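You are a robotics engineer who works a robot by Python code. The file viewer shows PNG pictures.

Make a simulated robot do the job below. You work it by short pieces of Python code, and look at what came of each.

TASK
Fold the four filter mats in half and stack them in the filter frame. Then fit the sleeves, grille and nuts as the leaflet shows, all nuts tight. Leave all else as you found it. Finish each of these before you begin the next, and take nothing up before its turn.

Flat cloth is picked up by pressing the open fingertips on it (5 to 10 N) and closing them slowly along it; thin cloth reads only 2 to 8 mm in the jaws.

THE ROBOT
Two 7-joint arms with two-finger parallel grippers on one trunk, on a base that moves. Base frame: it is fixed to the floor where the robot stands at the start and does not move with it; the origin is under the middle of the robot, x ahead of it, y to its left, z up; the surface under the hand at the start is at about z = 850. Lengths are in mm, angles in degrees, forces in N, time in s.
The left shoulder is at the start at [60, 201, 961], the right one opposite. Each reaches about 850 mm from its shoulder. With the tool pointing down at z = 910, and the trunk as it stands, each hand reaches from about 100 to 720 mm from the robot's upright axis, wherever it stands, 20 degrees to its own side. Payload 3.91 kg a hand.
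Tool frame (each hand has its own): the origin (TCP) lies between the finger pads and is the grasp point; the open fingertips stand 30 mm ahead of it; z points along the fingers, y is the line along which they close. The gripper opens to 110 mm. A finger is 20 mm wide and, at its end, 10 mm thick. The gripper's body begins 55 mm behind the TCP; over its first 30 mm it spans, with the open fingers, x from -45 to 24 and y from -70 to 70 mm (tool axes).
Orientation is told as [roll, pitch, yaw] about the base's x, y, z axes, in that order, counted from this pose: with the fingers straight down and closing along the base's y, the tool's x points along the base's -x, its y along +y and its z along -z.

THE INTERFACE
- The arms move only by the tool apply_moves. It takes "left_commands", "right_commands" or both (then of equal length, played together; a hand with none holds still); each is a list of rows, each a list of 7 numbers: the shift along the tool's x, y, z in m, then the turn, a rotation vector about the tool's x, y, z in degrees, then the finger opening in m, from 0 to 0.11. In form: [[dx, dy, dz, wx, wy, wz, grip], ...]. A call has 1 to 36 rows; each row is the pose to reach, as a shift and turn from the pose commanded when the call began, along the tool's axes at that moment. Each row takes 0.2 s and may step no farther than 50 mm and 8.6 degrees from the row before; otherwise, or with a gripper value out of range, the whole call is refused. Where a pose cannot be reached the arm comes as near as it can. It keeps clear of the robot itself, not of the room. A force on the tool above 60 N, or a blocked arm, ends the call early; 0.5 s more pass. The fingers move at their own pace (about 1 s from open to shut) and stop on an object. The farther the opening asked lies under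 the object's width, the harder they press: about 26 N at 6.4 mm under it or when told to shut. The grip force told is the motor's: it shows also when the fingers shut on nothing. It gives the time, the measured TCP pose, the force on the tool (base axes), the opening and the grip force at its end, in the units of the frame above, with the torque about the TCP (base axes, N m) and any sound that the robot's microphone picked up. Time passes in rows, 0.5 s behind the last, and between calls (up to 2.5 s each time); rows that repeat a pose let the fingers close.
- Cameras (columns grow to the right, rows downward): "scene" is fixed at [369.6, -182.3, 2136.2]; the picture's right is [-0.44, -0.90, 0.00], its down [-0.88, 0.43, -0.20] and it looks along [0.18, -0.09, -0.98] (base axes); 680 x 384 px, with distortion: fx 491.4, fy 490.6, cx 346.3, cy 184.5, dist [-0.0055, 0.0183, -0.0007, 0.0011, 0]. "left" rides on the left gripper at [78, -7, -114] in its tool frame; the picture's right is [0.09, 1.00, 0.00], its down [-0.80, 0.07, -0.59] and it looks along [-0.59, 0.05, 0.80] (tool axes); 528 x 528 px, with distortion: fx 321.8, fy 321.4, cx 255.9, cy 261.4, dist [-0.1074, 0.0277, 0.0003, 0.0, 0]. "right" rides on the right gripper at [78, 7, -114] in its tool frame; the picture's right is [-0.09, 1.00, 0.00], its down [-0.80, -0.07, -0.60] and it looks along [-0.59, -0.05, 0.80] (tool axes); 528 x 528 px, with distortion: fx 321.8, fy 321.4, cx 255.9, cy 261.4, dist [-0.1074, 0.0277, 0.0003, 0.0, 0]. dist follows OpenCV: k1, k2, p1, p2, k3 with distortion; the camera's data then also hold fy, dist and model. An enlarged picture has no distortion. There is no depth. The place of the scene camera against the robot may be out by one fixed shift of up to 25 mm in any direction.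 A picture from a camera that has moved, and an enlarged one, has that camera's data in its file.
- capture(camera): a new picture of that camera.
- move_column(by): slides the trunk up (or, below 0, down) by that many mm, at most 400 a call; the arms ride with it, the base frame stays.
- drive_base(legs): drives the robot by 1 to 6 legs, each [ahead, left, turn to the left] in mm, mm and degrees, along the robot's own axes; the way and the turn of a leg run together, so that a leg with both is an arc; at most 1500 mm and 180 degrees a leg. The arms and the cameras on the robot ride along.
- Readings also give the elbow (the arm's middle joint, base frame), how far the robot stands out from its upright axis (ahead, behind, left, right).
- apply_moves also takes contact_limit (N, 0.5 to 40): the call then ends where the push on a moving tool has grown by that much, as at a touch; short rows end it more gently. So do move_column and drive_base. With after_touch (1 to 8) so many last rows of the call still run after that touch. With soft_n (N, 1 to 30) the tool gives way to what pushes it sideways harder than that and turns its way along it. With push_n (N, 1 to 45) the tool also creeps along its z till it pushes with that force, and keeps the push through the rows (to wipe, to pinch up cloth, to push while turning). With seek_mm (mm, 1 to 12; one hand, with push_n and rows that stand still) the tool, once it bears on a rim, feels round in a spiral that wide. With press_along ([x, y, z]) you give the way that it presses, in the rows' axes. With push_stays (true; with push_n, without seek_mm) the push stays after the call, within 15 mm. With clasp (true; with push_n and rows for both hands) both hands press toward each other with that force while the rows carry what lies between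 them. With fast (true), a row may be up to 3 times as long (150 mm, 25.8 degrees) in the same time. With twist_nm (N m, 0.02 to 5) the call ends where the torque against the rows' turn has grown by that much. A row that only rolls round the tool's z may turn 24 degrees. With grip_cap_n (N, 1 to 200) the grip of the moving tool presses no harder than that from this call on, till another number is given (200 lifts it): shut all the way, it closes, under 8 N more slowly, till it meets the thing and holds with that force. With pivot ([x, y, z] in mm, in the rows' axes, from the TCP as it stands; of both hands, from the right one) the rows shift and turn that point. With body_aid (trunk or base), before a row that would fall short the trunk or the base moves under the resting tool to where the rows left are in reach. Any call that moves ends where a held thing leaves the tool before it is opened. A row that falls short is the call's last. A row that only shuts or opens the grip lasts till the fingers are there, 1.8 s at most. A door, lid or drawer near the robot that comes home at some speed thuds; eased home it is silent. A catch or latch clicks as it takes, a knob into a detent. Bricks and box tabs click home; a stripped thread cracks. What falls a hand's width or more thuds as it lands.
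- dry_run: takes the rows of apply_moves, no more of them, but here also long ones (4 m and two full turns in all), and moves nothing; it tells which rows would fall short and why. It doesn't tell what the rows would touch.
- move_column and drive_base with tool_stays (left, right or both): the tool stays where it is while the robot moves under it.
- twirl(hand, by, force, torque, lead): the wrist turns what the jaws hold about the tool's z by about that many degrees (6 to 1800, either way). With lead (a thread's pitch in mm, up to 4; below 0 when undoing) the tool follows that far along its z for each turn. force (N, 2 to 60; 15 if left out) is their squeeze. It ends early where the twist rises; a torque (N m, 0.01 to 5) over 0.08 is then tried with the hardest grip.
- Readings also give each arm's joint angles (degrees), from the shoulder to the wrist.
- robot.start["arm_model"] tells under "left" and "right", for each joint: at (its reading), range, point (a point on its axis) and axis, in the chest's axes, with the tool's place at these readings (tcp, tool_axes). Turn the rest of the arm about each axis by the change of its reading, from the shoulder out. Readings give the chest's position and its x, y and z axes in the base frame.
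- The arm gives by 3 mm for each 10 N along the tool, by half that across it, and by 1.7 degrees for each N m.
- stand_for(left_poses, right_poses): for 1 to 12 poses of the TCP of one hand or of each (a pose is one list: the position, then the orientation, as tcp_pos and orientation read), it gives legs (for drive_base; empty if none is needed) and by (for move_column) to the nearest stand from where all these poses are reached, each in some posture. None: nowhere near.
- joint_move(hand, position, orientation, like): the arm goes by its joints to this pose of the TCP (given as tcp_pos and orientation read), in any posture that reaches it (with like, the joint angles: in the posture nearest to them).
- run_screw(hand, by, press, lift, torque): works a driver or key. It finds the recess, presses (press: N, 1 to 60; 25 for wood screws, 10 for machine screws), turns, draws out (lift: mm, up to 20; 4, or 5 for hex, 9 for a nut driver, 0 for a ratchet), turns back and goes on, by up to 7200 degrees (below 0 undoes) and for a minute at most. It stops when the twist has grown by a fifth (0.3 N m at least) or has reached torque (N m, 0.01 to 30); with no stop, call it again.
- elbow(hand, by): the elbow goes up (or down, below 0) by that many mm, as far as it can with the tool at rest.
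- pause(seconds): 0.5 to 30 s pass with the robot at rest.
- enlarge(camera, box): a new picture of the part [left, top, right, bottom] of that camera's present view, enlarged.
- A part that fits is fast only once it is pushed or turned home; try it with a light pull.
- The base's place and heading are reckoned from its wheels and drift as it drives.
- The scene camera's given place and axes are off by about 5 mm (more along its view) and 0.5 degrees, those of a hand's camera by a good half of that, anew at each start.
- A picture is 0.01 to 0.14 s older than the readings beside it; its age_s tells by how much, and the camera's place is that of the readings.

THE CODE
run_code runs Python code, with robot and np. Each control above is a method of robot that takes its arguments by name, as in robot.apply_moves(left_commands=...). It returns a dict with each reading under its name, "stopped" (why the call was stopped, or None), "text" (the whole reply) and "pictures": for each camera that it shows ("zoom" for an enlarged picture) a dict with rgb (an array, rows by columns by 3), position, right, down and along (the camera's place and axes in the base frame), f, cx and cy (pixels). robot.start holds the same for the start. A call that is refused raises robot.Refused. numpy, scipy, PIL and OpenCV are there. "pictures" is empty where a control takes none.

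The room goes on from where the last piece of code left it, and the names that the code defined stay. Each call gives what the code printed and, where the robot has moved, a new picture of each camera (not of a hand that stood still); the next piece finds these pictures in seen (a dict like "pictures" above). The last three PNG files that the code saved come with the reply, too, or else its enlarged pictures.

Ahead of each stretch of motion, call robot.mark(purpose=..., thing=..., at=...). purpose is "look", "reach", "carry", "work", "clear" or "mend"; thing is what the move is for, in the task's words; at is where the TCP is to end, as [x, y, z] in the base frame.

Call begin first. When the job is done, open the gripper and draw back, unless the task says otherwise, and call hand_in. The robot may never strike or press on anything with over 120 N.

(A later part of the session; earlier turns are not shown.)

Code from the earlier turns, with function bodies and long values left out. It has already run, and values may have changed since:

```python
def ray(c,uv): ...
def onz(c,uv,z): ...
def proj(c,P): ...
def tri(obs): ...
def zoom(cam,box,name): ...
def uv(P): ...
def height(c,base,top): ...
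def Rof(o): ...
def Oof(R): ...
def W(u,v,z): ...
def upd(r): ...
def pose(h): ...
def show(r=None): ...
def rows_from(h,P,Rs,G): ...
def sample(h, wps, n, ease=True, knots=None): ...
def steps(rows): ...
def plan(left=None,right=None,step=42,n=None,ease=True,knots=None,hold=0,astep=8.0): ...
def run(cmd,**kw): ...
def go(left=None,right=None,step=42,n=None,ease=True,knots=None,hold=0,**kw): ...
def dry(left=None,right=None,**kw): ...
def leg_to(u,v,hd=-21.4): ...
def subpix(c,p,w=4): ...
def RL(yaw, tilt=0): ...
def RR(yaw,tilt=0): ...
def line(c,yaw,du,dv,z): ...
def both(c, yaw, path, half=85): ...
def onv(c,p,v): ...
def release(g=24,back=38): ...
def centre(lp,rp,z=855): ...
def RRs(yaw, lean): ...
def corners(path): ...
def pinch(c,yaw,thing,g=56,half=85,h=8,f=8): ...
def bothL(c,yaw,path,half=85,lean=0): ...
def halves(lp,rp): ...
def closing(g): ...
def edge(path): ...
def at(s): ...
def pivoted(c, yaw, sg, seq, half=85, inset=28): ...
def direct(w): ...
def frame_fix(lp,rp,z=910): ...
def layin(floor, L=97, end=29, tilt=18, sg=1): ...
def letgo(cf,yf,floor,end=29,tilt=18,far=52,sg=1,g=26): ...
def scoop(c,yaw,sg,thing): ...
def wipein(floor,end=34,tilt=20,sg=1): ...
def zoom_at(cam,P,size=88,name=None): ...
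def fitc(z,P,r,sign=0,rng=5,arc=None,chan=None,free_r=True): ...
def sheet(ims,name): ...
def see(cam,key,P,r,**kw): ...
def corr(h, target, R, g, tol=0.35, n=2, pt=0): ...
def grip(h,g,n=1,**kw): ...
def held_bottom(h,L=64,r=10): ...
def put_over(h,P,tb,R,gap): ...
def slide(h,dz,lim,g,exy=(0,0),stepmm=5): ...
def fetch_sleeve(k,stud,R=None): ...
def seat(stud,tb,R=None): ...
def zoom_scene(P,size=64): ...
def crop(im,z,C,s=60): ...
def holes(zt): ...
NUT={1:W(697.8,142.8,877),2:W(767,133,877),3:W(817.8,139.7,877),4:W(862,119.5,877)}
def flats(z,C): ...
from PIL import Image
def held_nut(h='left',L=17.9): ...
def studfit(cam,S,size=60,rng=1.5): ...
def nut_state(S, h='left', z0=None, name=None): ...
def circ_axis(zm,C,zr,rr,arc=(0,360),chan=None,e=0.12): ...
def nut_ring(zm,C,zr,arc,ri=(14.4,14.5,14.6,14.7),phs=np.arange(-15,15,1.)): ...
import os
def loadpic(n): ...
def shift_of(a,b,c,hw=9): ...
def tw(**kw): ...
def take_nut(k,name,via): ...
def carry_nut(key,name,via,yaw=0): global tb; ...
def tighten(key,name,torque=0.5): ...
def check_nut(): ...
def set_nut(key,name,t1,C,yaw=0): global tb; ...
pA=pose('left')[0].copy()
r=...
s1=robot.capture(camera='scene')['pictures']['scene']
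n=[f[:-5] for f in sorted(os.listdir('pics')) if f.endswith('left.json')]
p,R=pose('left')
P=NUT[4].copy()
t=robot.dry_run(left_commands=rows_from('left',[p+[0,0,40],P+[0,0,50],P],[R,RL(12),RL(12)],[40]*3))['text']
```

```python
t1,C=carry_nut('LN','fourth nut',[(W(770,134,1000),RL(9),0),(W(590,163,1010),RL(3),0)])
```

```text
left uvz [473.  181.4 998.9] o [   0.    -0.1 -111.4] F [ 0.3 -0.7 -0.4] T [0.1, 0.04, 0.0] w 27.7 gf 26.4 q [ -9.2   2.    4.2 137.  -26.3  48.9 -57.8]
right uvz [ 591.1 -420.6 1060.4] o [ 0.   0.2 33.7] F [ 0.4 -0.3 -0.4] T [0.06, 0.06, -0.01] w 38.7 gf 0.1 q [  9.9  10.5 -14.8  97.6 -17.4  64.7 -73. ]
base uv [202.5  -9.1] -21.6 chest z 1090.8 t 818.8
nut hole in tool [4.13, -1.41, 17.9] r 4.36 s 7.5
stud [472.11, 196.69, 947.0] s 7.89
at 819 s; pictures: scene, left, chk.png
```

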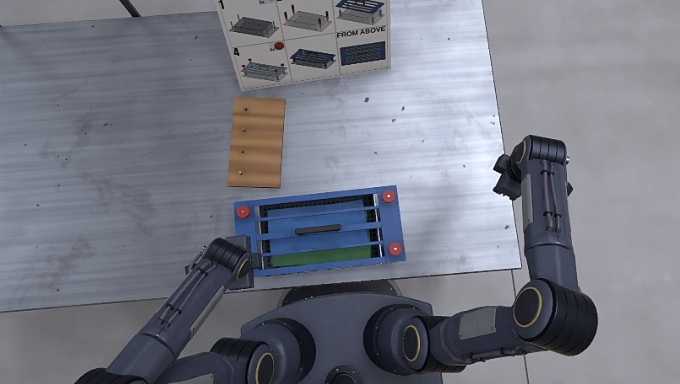

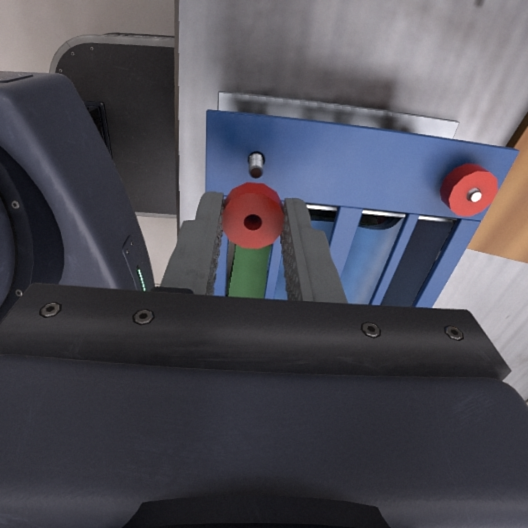

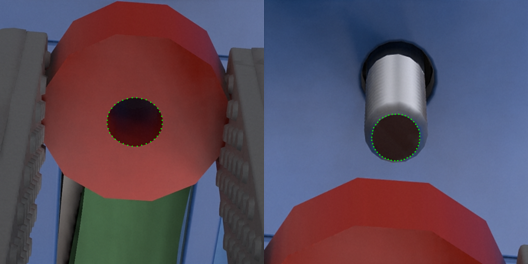

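```python
r=set_nut('LN','fourth nut',t1,C)
```

```text
err [ 0.3 -0.2 -5.1]
STOPPED: stopped in row 10 (left hand): the force on the tool changed by as much as was asked; the commanded pose now lies on the row's line, as far along as the tool got
err [-0.3  0.5 17.9] F [1.5, -0.5, 0.6] uvz [473.8 191.6 965. ] w 27.3
nut hole in tool [4.2, -1.42, 17.92] r 4.40 s 7.5
at 822 s; pictures: scene, left, a.png
```

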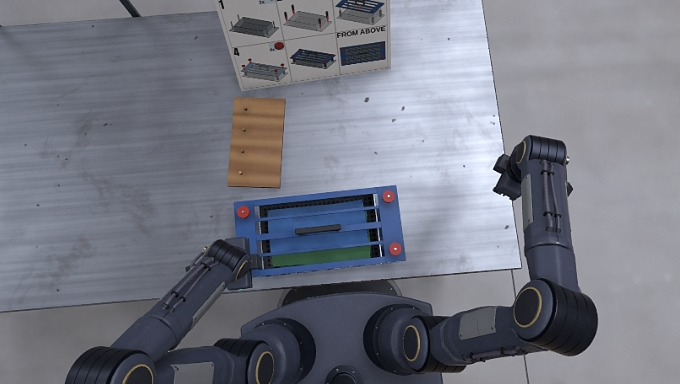

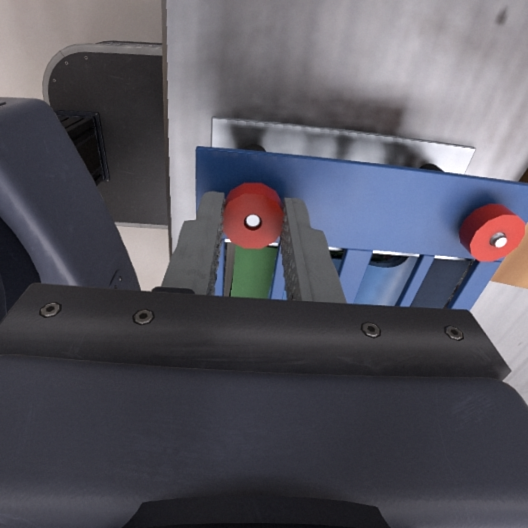

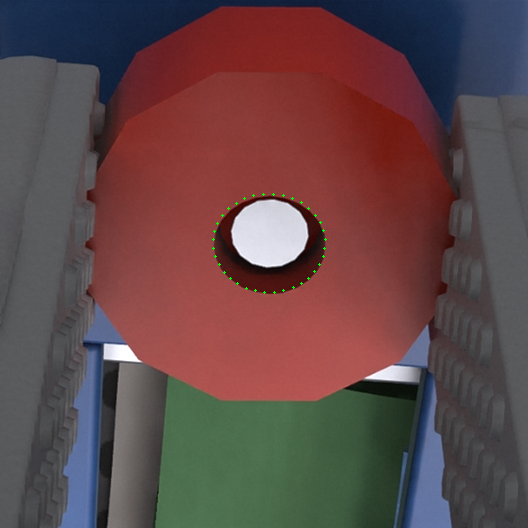

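```python
pA=pose('left')[0].copy()
robot.mark(purpose='work',thing='fourth nut',at=(pA-[0,0,5]).tolist())
r=tw(by=840,lead=1.25)
check_nut()
if 'stopped' not in r['text']:
    r=tw(by=760,lead=1.25,torque=0.6)
    check_nut()
```

```text
time: 862.5 | left_orientation: [1.1, 0.0, -51.2] | left_force: [0.5, -0.3, -0.2] | left_mean force: [0.24, -0.05, -0.87] | left_wrist_torque: [0.03, 0.07, -0.01] | left_grip_width: 43.1 | left_grasp_force: 0.1 | fingers rolled: 840.0 | strokes: 7
uvz [472.9 192.1 961.6] [-9.1, 7.9, -0.8, 140.3, -33.8, 39.4, 6.2]
stud [470.32, 193.29, 947.0] s 13.75
nut top [[7.19, 946.0, 14.4, 7.0], [7.15, 946.0, 14.4, 8.0]]
time: 907.3 | left_orientation: [0.8, -0.7, -55.4] | left_force: [0.5, -0.4, -0.9] | left_mean force: [0.76, 0.05, 0.22] | left_wrist_torque: [0.05, 0.08, 0.0] | left_grip_width: 42.7 | left_grasp_force: 0.0 | fingers rolled: 713.0 | strokes: 8 | stopped: it turns too hard, or the strokes slip, at about 0.45 N m
uvz [474.  192.  958.9] [-8.2, 8.1, -0.7, 140.6, -34.0, 38.0, 1.6]
stud [470.27, 193.66, 947.0] s 13.23
nut top [[6.93, 943.8, 14.4, -12.0], [6.93, 943.8, 14.4, -13.0]]
at 907 s; pictures: scene, left, a.png
```

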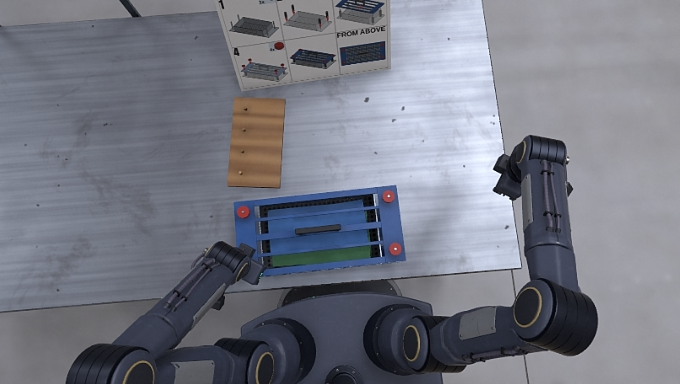

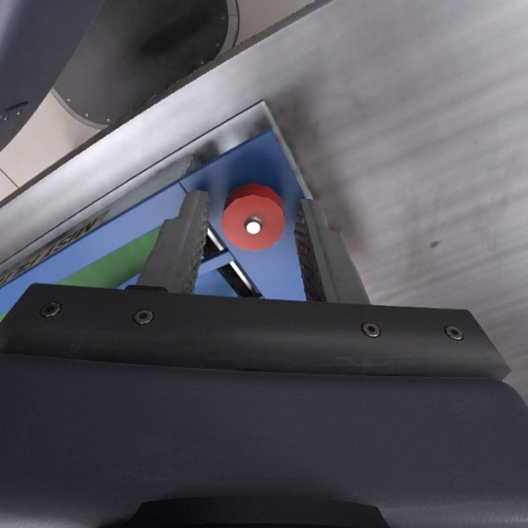

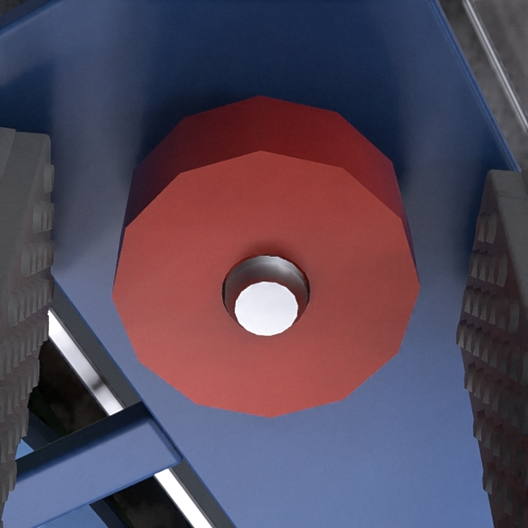

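```python
p,R=pose('left');Pk=W(540,380,1065)
robot.mark(purpose='clear',thing='filter frame',at=Pk.tolist())
r=go(left=[(p+[0,0,34],R,45),(W(495,255,1040),RL(40),62),(Pk,RL(15),80)],step=36);show(r)
z_=zoom('scene',[225,175,425,295],'fin')
s1=robot.capture(camera='scene')['pictures']['scene']
first=sorted(f for f in os.listdir('pics') if f.endswith('scene.png'))[0];print(first)
a=Image.open('pics/'+first).convert('RGB');sh=Image.new('RGB',(680,768));sh.paste(a,(0,0));sh.paste(Image.fromarray(s1['rgb']),(0,384));sh.save('cmp.png')
```

```text
left uvz [ 540.4  380.5 1065.3] o [ -0.4   0.  -96.3] F [ 0.2 -0.1 -0.6] T [0.0, 0.03, -0.01] w 80.7 gf 0.0 q [  4.7   1.4 -17.8 108.4 -20.2  64.2 -89.4]
right uvz [ 591.  -420.2 1060.6] o [ 0.   0.2 33.7] F [ 0.  -0.6 -0.4] T [0.09, 0.01, -0.01] w 38.7 gf 0.1 q [  9.9  10.5 -14.8  97.7 -17.4  64.7 -73. ]
base uv [202.5  -9.1] -21.6 chest z 1090.8 t 910.1
000_scene.png
at 910 s; pictures: scene, left, fin.png, cmp.png
```

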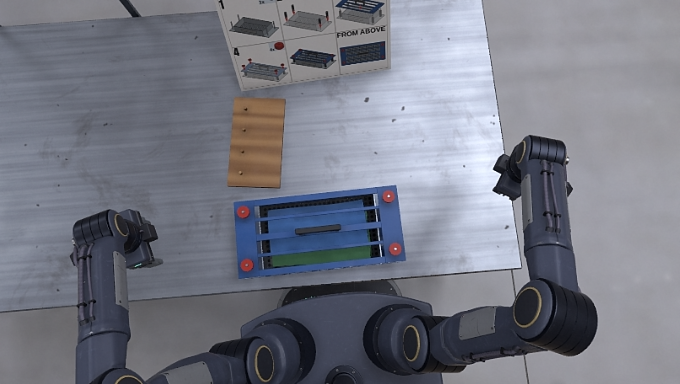

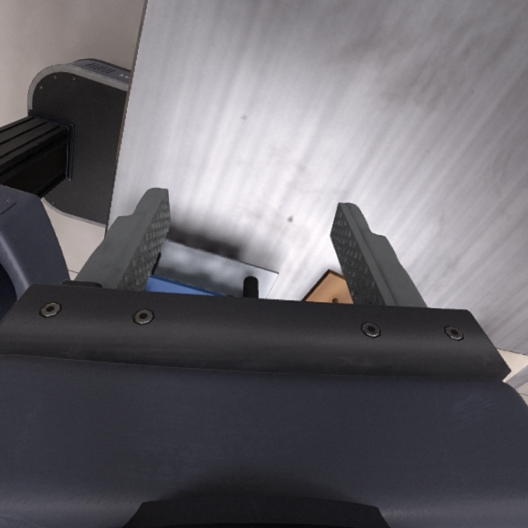

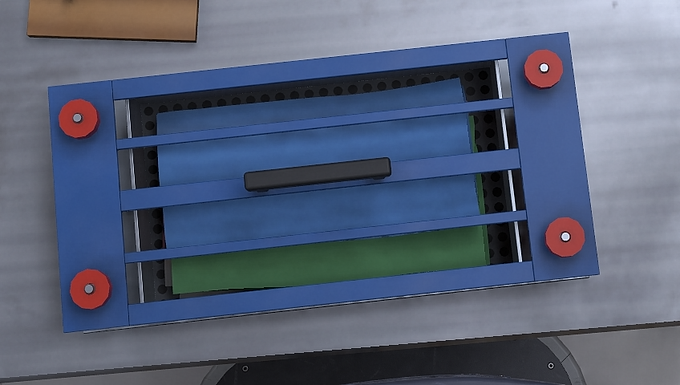

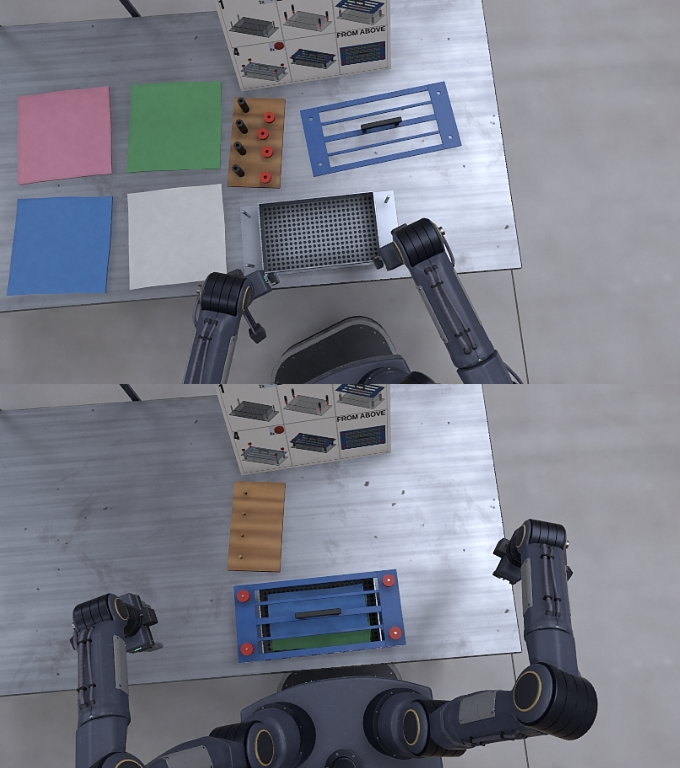

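Request:
hand_in()

```text
Handed in.
```

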